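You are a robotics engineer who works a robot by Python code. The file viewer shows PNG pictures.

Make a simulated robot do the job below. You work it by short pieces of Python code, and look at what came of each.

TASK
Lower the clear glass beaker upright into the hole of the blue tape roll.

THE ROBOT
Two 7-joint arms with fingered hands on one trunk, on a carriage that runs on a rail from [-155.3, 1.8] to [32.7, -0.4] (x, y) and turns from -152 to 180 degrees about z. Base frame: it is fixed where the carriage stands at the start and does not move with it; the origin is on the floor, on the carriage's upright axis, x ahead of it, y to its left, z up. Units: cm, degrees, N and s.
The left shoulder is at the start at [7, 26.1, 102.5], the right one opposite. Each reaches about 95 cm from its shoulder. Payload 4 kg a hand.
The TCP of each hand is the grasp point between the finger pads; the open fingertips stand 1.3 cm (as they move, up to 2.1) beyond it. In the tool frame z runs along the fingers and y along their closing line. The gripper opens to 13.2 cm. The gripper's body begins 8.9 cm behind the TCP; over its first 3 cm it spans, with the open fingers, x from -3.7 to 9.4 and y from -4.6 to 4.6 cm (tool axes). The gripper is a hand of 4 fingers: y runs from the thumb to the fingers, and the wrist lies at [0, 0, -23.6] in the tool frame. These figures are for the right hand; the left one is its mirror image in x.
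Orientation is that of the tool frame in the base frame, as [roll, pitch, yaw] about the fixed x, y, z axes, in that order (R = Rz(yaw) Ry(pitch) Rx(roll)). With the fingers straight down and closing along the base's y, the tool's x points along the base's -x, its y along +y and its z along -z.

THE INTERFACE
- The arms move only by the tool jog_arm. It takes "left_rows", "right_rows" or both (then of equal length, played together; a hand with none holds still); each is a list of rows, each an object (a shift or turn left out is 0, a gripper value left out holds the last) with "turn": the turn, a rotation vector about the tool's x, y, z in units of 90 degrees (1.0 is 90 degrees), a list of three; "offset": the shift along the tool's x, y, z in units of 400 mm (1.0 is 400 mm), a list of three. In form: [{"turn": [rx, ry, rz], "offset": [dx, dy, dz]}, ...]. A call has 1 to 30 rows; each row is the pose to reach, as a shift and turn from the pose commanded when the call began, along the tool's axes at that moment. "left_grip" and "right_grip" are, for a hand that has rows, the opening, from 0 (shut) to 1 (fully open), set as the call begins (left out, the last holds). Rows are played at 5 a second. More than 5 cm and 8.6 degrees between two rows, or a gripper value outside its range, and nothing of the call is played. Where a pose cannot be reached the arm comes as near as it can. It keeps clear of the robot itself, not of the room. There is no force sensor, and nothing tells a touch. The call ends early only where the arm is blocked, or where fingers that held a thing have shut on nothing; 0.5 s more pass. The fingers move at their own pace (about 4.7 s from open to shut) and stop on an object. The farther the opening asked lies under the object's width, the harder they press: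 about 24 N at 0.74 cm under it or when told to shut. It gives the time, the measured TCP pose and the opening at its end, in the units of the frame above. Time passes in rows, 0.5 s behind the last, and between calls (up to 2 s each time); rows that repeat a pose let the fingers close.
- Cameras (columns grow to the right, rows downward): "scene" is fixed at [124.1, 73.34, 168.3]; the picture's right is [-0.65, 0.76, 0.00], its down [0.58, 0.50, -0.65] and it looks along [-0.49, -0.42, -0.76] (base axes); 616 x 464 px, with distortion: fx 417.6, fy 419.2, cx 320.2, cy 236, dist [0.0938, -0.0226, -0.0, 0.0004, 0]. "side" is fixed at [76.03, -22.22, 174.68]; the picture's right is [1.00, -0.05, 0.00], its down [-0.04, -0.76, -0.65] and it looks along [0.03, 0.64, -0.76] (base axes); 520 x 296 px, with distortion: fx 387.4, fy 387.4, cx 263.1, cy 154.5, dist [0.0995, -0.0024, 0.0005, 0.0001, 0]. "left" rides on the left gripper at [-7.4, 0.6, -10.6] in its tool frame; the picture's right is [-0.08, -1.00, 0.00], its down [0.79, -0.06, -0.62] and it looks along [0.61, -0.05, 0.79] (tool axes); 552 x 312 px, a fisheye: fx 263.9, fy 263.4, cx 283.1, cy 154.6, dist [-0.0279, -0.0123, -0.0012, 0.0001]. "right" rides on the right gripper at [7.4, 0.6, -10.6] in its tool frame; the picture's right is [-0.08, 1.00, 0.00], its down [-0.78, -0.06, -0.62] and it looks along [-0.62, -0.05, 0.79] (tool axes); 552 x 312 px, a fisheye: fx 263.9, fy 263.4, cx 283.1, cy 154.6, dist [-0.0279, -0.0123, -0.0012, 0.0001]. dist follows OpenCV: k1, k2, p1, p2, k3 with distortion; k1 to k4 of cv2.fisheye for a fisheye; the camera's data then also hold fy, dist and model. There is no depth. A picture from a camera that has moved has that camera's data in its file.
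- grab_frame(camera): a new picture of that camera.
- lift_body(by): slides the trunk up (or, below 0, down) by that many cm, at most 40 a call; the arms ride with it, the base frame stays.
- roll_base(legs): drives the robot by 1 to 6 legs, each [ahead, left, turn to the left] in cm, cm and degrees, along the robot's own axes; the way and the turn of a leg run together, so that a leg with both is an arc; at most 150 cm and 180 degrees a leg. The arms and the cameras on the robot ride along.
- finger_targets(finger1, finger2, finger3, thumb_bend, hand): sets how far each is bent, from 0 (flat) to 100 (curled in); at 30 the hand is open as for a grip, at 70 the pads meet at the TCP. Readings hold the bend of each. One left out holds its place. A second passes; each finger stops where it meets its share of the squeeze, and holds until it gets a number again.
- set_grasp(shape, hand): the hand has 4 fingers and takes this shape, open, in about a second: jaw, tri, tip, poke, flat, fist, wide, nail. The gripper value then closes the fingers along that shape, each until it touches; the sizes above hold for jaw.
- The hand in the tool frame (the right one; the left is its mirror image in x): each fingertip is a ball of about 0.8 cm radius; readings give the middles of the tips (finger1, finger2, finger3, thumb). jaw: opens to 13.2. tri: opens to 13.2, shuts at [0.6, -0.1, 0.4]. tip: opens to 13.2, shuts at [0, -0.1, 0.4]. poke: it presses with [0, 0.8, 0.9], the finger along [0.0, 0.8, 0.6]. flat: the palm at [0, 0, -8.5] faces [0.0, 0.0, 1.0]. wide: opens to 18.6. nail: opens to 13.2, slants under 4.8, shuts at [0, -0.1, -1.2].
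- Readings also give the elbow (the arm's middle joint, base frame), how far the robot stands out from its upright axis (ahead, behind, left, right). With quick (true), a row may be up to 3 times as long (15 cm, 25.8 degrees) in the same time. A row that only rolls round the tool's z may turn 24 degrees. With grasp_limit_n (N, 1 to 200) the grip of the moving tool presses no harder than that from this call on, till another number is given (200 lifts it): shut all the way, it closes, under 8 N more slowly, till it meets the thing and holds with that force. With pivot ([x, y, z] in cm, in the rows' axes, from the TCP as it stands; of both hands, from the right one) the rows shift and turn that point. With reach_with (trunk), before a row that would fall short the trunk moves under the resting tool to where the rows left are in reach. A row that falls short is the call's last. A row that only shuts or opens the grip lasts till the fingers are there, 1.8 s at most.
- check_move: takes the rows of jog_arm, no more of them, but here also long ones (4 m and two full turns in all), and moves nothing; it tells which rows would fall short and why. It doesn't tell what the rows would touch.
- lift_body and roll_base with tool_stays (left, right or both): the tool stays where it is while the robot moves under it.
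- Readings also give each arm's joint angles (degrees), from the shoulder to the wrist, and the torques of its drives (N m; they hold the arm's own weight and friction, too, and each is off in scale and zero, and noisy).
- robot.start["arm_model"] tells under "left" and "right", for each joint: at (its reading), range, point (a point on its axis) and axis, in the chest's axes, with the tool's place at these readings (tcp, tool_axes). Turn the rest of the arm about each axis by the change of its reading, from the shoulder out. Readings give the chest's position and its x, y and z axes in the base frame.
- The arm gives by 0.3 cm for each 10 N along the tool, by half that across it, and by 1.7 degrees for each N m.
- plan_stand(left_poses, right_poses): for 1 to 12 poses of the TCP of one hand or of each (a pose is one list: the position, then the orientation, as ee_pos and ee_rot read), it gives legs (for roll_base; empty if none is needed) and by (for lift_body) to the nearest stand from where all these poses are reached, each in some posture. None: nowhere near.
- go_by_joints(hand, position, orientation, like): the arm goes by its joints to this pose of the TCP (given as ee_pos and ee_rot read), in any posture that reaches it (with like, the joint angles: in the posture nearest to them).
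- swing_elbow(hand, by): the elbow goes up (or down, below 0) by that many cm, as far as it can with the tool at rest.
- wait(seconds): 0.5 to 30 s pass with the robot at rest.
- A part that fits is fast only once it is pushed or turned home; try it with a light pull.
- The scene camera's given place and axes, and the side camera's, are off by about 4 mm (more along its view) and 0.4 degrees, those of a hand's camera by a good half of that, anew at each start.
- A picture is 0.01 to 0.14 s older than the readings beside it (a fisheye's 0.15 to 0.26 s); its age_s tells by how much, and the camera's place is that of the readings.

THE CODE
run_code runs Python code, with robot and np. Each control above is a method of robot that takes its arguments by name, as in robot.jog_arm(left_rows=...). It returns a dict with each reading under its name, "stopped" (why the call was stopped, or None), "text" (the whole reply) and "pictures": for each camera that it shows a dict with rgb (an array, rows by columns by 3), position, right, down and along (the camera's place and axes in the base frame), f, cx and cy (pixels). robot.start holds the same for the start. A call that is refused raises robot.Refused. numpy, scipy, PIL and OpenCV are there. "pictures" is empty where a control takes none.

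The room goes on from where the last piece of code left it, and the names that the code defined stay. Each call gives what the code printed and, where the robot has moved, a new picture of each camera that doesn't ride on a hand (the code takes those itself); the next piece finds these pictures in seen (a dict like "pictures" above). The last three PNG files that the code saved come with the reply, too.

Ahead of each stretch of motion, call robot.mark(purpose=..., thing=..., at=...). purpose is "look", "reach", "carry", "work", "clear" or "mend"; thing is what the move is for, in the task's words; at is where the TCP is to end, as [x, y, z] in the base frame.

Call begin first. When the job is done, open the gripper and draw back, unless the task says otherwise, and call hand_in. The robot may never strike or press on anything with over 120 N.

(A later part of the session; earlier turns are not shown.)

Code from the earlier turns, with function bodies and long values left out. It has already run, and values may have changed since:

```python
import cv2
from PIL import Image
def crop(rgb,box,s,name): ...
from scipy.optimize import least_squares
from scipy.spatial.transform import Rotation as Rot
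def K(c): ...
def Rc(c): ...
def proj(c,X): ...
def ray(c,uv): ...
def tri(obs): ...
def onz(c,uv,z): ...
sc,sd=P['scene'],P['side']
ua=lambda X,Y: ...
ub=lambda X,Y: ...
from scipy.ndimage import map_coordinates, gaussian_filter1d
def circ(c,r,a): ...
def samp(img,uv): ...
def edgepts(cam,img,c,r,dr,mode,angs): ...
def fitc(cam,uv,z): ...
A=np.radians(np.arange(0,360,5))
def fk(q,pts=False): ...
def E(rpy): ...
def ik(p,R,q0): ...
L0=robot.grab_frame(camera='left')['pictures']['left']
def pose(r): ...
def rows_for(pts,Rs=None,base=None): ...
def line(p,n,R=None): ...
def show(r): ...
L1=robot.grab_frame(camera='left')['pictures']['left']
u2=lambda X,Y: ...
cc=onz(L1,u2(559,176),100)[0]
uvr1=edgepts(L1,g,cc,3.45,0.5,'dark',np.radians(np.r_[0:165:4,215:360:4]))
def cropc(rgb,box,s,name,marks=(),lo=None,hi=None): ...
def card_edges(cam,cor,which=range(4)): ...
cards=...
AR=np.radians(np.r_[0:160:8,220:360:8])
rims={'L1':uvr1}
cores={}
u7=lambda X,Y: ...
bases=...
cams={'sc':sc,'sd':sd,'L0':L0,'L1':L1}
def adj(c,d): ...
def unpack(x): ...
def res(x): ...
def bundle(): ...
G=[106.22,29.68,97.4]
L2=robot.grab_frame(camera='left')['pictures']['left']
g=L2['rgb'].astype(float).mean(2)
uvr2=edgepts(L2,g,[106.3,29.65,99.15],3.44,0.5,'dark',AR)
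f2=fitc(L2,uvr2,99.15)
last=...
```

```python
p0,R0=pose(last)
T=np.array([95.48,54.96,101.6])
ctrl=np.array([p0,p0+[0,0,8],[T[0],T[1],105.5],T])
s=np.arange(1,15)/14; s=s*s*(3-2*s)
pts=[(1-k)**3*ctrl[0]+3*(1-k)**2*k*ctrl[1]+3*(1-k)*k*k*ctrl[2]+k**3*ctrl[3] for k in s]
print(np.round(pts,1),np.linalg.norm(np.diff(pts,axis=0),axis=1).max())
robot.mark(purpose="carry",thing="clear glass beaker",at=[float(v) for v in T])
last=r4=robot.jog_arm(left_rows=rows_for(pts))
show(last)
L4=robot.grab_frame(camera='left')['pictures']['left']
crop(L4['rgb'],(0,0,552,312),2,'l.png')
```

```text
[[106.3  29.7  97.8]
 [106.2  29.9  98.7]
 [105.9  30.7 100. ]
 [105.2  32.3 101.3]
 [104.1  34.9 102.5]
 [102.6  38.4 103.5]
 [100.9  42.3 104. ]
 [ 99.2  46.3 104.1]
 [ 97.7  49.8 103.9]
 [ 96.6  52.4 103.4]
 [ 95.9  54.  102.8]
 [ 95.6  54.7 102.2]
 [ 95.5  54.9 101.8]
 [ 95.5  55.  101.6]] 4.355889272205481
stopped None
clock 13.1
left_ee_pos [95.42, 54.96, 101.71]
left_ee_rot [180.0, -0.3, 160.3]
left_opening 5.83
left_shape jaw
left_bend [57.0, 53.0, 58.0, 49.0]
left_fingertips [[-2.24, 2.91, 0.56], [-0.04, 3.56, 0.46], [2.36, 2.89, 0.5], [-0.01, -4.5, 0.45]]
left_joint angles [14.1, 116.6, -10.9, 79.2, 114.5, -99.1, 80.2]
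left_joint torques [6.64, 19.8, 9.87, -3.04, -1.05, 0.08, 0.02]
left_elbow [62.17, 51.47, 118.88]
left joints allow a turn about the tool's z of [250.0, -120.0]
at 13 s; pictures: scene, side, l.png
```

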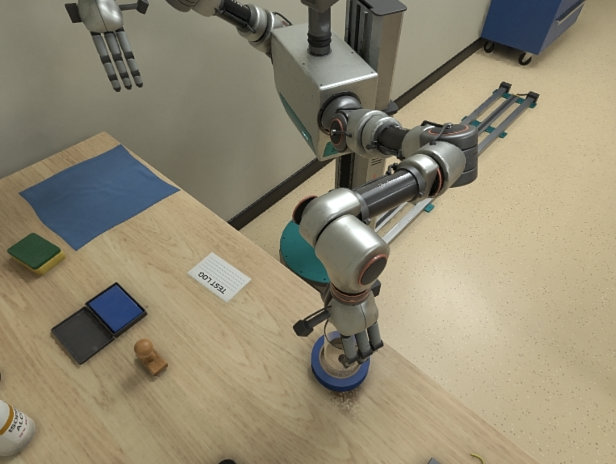

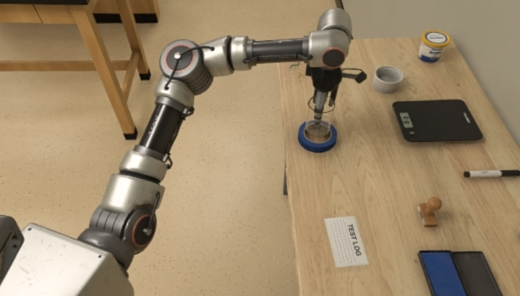

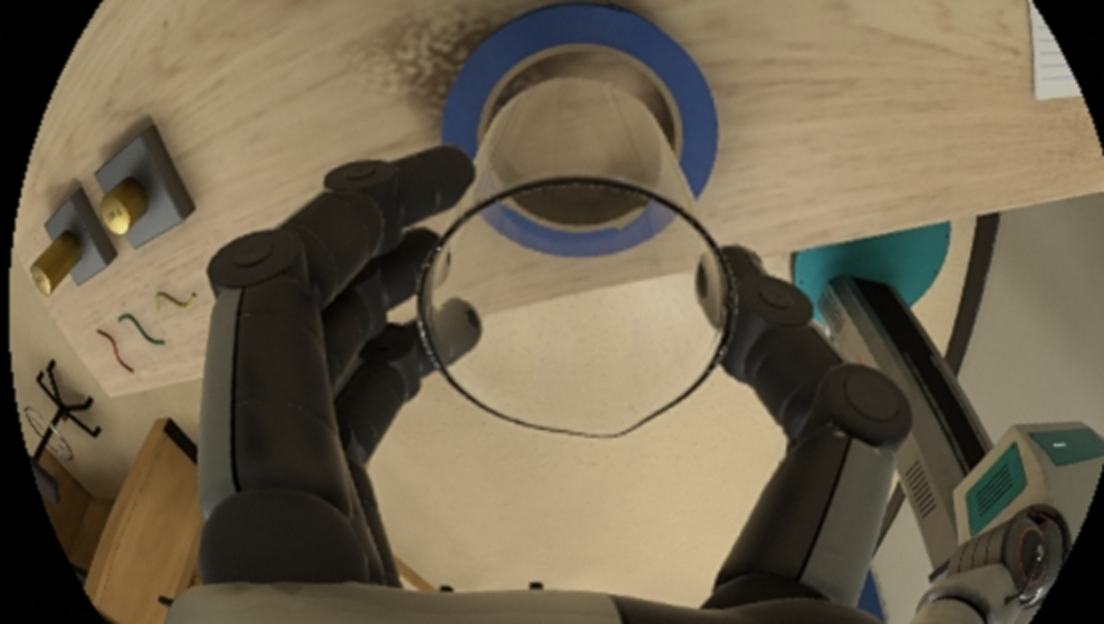

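```python
cams['L2']=L2; rims['L2']=uvr2
cards['L2']=card_edges(L2,[u2(677,387),u2(649,265),u2(919,197),u2(909,321)],which=(1,2,3))
im=L4['rgb'].astype(float); bl=im[...,2]-im[...,0]
cc=onz(L4,u2(580,138),92.3)[0]
uvc=edgepts(L4,bl,cc,4.13,0.5,'up',np.radians(np.arange(-120,70,6)))
uvo=edgepts(L4,bl,cc,5.6,0.6,'down',np.radians(np.arange(-130,70,6)))
for z in (92,92.3,92.6): print(z,fitc(L4,uvc,z),fitc(L4,uvo,z))
cams['L4']=L4; cores['L4']=uvc
xb=bundle()
cropc(L4['rgb'],(215,0,365,135),7,'a.png',lo=30,hi=190,marks=[(uvc,(255,0,0))])
cropc(L2['rgb'],(215,0,365,135),7,'b.png',lo=80,hi=190)
S4=seen
a=cv2.resize(S4['side']['rgb'][90:160,285:355],None,fx=8,fy=8,interpolation=cv2.INTER_CUBIC)
b=cv2.resize(S4['scene']['rgb'][320:400,305:385],None,fx=7,fy=7,interpolation=cv2.INTER_CUBIC)
Image.fromarray(np.hstack([a,b])).save('c.png')
```

```text
92 (array([95.29, 54.34,  4.18]), 0.006, 32) (array([95.38, 54.31,  5.65]), 0.027, 34)
92.3 (array([95.39, 54.32,  4.12]), 0.006, 32) (array([95.49, 54.29,  5.57]), 0.027, 34)
92.6 (array([95.5 , 54.3 ,  4.05]), 0.006, 32) (array([95.6 , 54.27,  5.49]), 0.026, 34)
cams [ 0.01 -0.16 -0.15  0.38 -0.38  0.17  0.01 -0.16 -0.07  0.39 -0.01 -0.06
 -0.01 -0.06  0.15  0.08 -0.05  0.01] [-0.04 -0.03 -0.03 -0.06  0.03  0.06  0.2   0.09  0.02  0.1   0.01  0.
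 -0.05 -0.03  0.05  0.02 -0.04 -0.05  0.01 -0.   -0.02 -0.01 -0.01 -0.  ]
table 89.92482902186623 0.25705090067618386 beaker [106.19  29.51  99.17   3.43   3.28] [0.19 0.16 0.23 0.01 0.04] tape [95.32 54.31 92.17  4.13] [0.21 0.18 0.26 0.02] rms 0.7890463765288486
at 13 s; pictures: a.png, b.png, c.png
```

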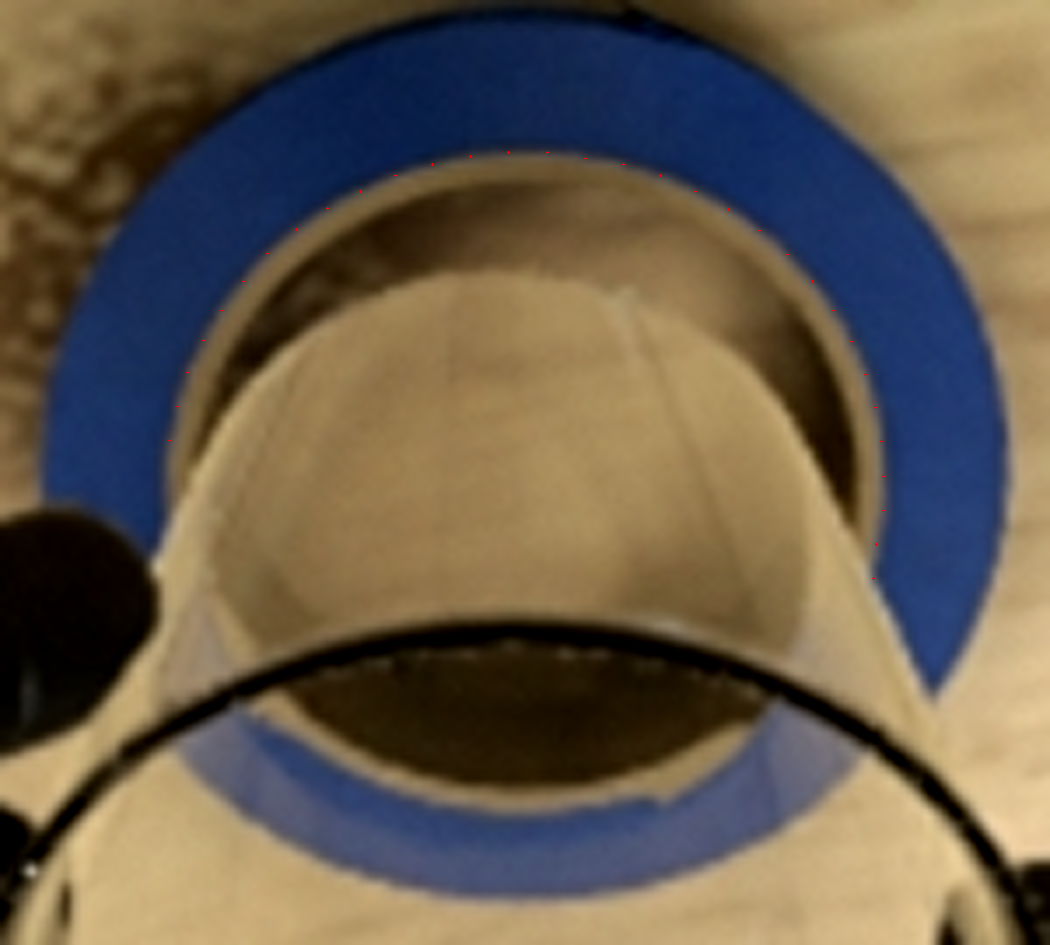

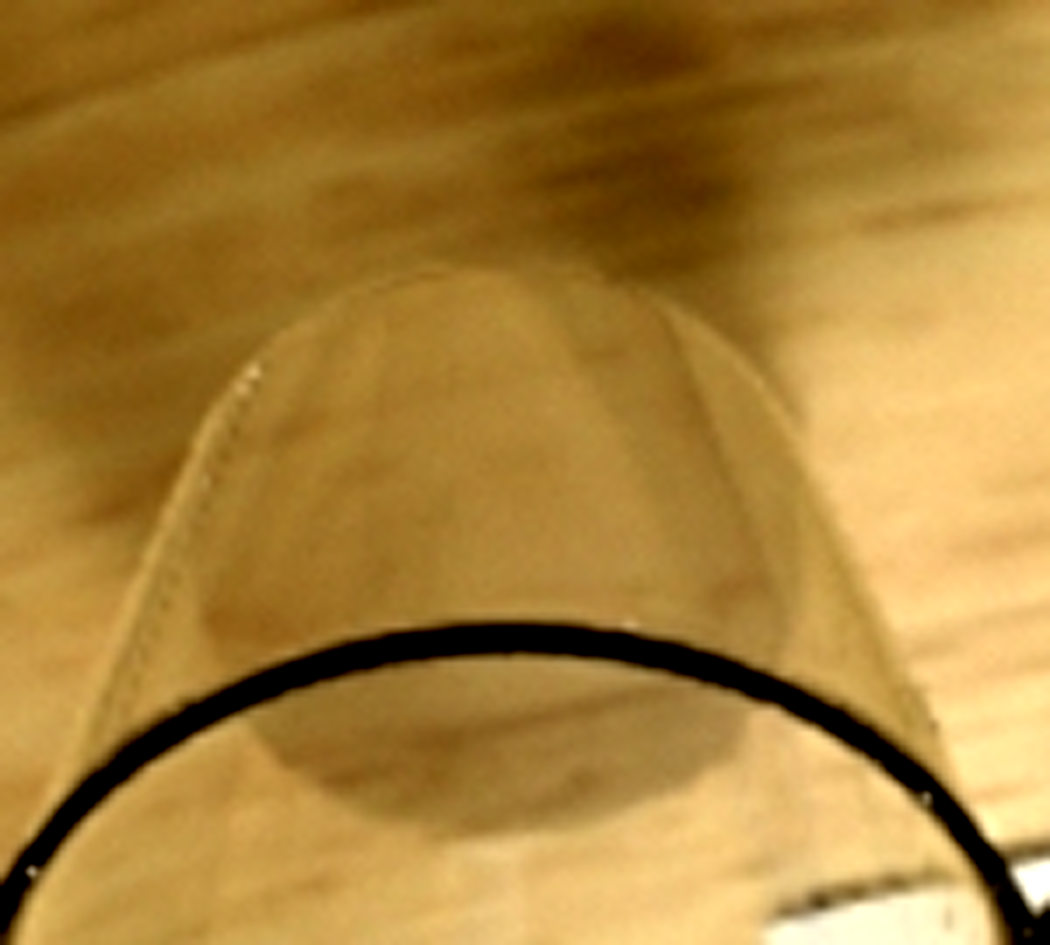

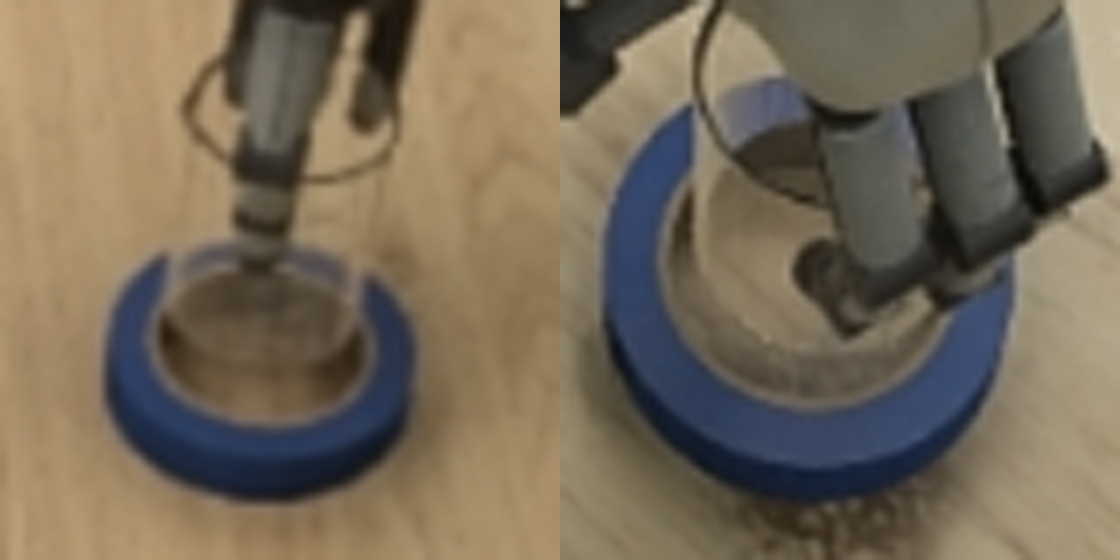

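```python
u7=lambda X,Y:np.array([215+(X+.5)/7-.5,(Y+.5)/7-.5])
ub4=np.array([u7(*p) for p in [(250,385),(320,320),(400,283),(480,268),(560,274),(640,298),(720,342),(775,400),(808,520),(803,620),(207,540),(235,680),(330,780),(420,828),(520,838),(620,818),(700,778)]])
ub2=np.array([u7(*p) for p in [(250,365),(320,310),(400,275),(480,265),(620,283),(700,325),(765,385),(803,560),(785,660),(197,570),(240,715),(330,788),(440,832),(520,835),(620,812),(710,768)]])
print('base on table',fitc(L2,ub2,90.1),'rim',fitc(L2,uvr2,99.3))
uvr4=edgepts(L4,L4['rgb'].astype(float).mean(2),[95.2,54.6,103.6],3.44,0.5,'dark',np.radians(np.r_[-70:30:5,110:150:5,200:220:5]))
for dz in (4.22,4.4): print('base',fitc(L4,ub4,90.1+dz),'rim',fitc(L4,uvr4,99.3+dz))
print('hole',fitc(L4,uvc,92.25))
```

```text
base on table (array([106.34,  29.43,   3.31]), 0.029, 16) rim (array([106.18,  29.47,   3.47]), 0.017, 36)
base (array([95.43, 54.56,  3.27]), 0.035, 17) rim (array([95.34, 54.66,  3.5 ]), 0.01, 31)
base (array([95.51, 54.54,  3.23]), 0.034, 17) rim (array([95.49, 54.62,  3.42]), 0.009, 31)
hole (array([95.37, 54.32,  4.13]), 0.006, 32)
at 13 s; pictures: none, as the robot has not moved
```

```python
p0,R0=pose(last)
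d=np.array([-0.1,-0.23,-4.35])
pts=[p0+[d[0]*a,d[1]*a,z] for a,z in [(.5,-.3),(1,-.9),(1,-1.6),(1,-2.3),(1,-3.0),(1,-3.55),(1,-3.95),(1,-4.2),(1,-4.35)]]
robot.mark(purpose="carry",thing="clear glass beaker",at=[float(v) for v in p0+d])
last=r5=robot.jog_arm(left_rows=rows_for(pts))
show(last)
L5=robot.grab_frame(camera='left')['pictures']['left']
crop(L5['rgb'],(0,0,552,312),2,'l.png')
z=last['left_ee_pos'][2]
uvr5=edgepts(L5,L5['rgb'].astype(float).mean(2),[95.3,54.4,z+1.95],3.44,0.5,'dark',np.radians(np.r_[-70:30:5,110:150:5,200:220:5]))
print(fitc(L5,uvr5,z+1.95),fitc(L4,uvr4,101.71+1.95))
```

```text
stopped None
clock 15.2
left_ee_pos [95.43, 54.85, 97.49]
left_ee_rot [179.6, -0.1, 160.2]
left_opening 5.83
left_shape jaw
left_bend [57.0, 53.0, 58.0, 49.0]
left_fingertips [[-2.24, 2.91, 0.56], [-0.04, 3.56, 0.46], [2.36, 2.89, 0.5], [-0.01, -4.5, 0.45]]
left_joint angles [18.7, 114.3, -17.8, 84.1, 112.3, -94.8, 82.2]
left_joint torques [4.49, 17.08, 9.41, -3.09, -0.75, 0.26, -0.01]
left_elbow [61.49, 52.33, 117.36]
left joints allow a turn about the tool's z of [250.0, -120.0]
(array([95.42, 54.6 ,  3.47]), 0.009, 32) (array([95.46, 54.63,  3.44]), 0.009, 31)
at 15 s; pictures: scene, side, l.png
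```

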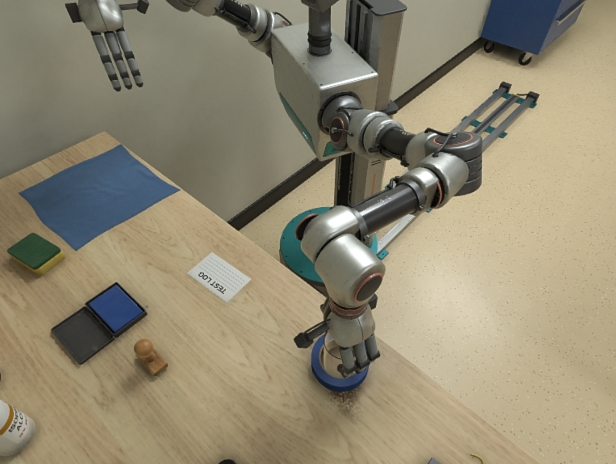

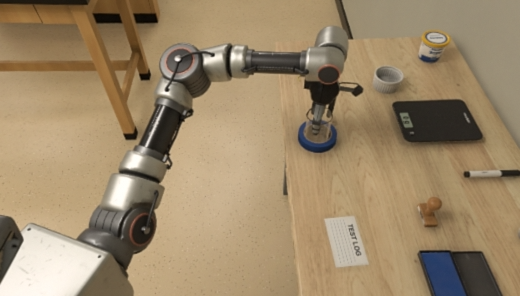

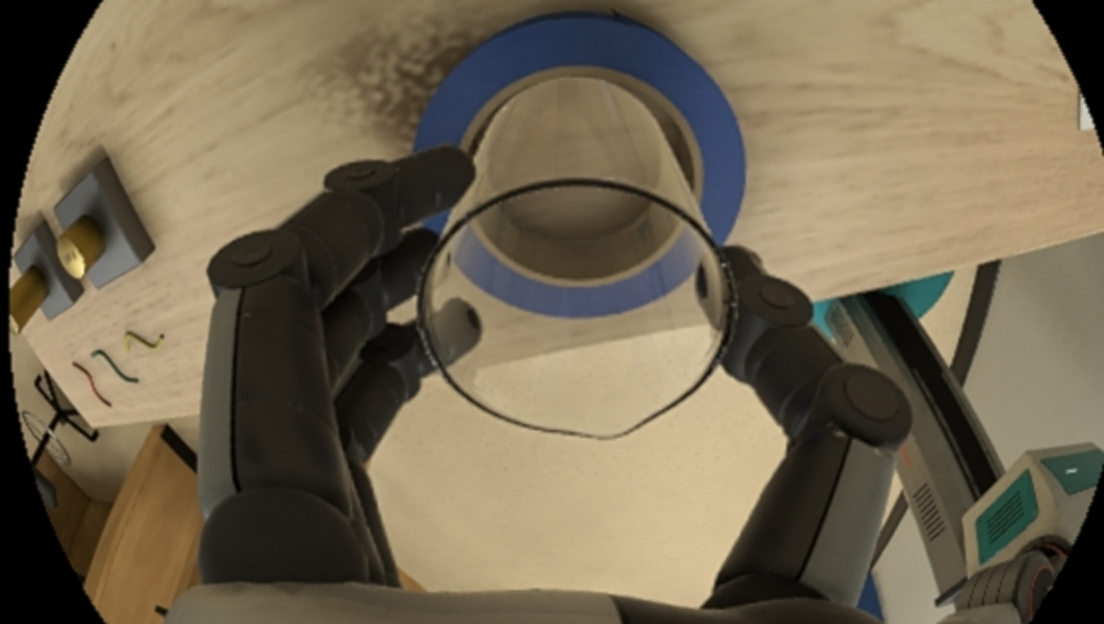

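```python
p0,R0=pose(last)
up=p0+[0,0,14]
robot.mark(purpose="clear",thing="clear glass beaker",at=[float(v) for v in up])
last=robot.jog_arm(left_rows=[{'offset':[0,0,0]}],left_grip=0.72)
print(last['left_opening'],last['left_fingertips'])
if last['left_opening']>8.5:
    last=robot.jog_arm(left_rows=line(up,8),left_grip=1)
show(last)
L6=robot.grab_frame(camera='left')['pictures']['left']
crop(L6['rgb'],(0,0,552,312),2,'l.png')
s1=robot.grab_frame(camera='scene')['pictures']['scene'];s2=robot.grab_frame(camera='side')['pictures']['side']
a=cv2.resize(s2['rgb'][90:160,285:355],None,fx=8,fy=8,interpolation=cv2.INTER_CUBIC)
b=cv2.resize(s1['rgb'][320:400,305:385],None,fx=7,fy=7,interpolation=cv2.INTER_CUBIC)
Image.fromarray(np.hstack([a,b])).save('c.png')
im=L6['rgb'].astype(float)
print('rim',fitc(L6,edgepts(L6,im.mean(2),[95.35,54.55,99.25],3.44,0.35,'dark',AR),99.25))
print('hole',fitc(L6,edgepts(L6,im[...,2]-im[...,0],[95.37,54.32,92.25],4.13,0.5,'up',A),92.25))
```

```text
9.4 [[-2.33, 5.53, 0.58], [-0.01, 5.47, 0.43], [2.28, 5.54, 0.45], [-0.03, -5.86, 0.28]]
stopped None
clock 18.9
left_ee_pos [95.33, 54.73, 111.62]
left_ee_rot [179.7, -0.2, 160.2]
left_opening 13.19
left_shape jaw
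left_bend [30.0, 30.0, 30.0, 30.0]
left_fingertips [[-2.31, 7.41, 0.49], [-0.04, 7.39, 0.57], [2.33, 7.36, 0.49], [-0.07, -7.64, 0.34]]
left_joint angles [0.9, 125.8, -0.1, 62.8, 122.1, -106.4, 72.1]
left_joint torques [7.53, 19.17, 7.75, -3.63, -0.96, -0.01, 0.01]
left_elbow [64.06, 46.58, 124.21]
left joints allow a turn about the tool's z of [250.0, -120.0]
rim (array([95.39, 54.59,  3.41]), 0.012, 36)
hole (array([95.51, 54.37,  4.08]), 0.026, 70)
at 19 s; pictures: scene, side, l.png, c.png
```

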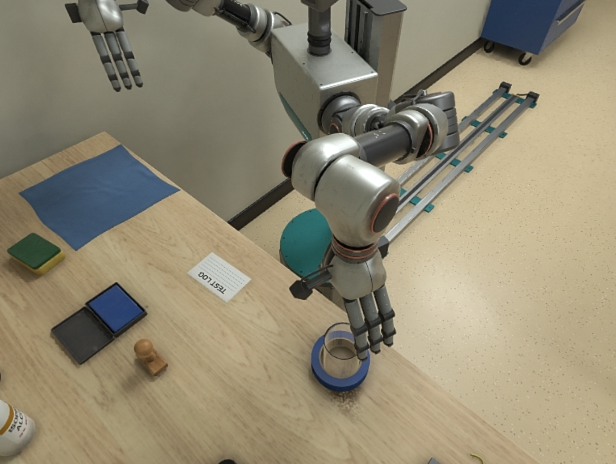

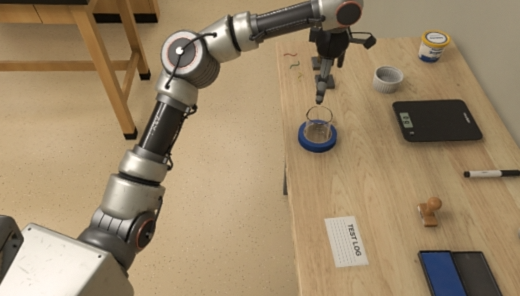

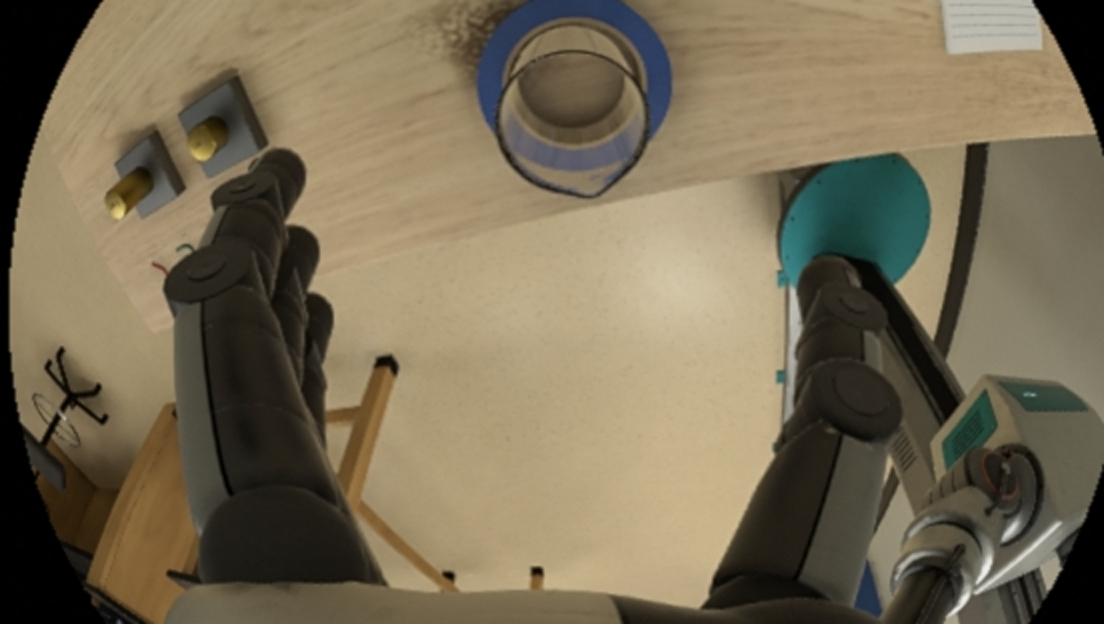

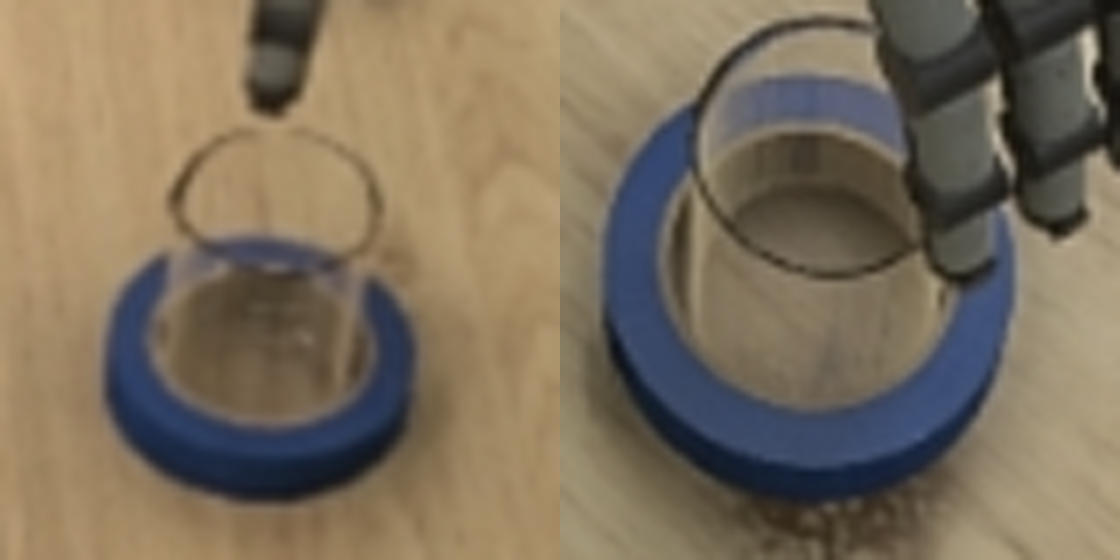

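Request:
hand_in()

```text
Handed in.
```

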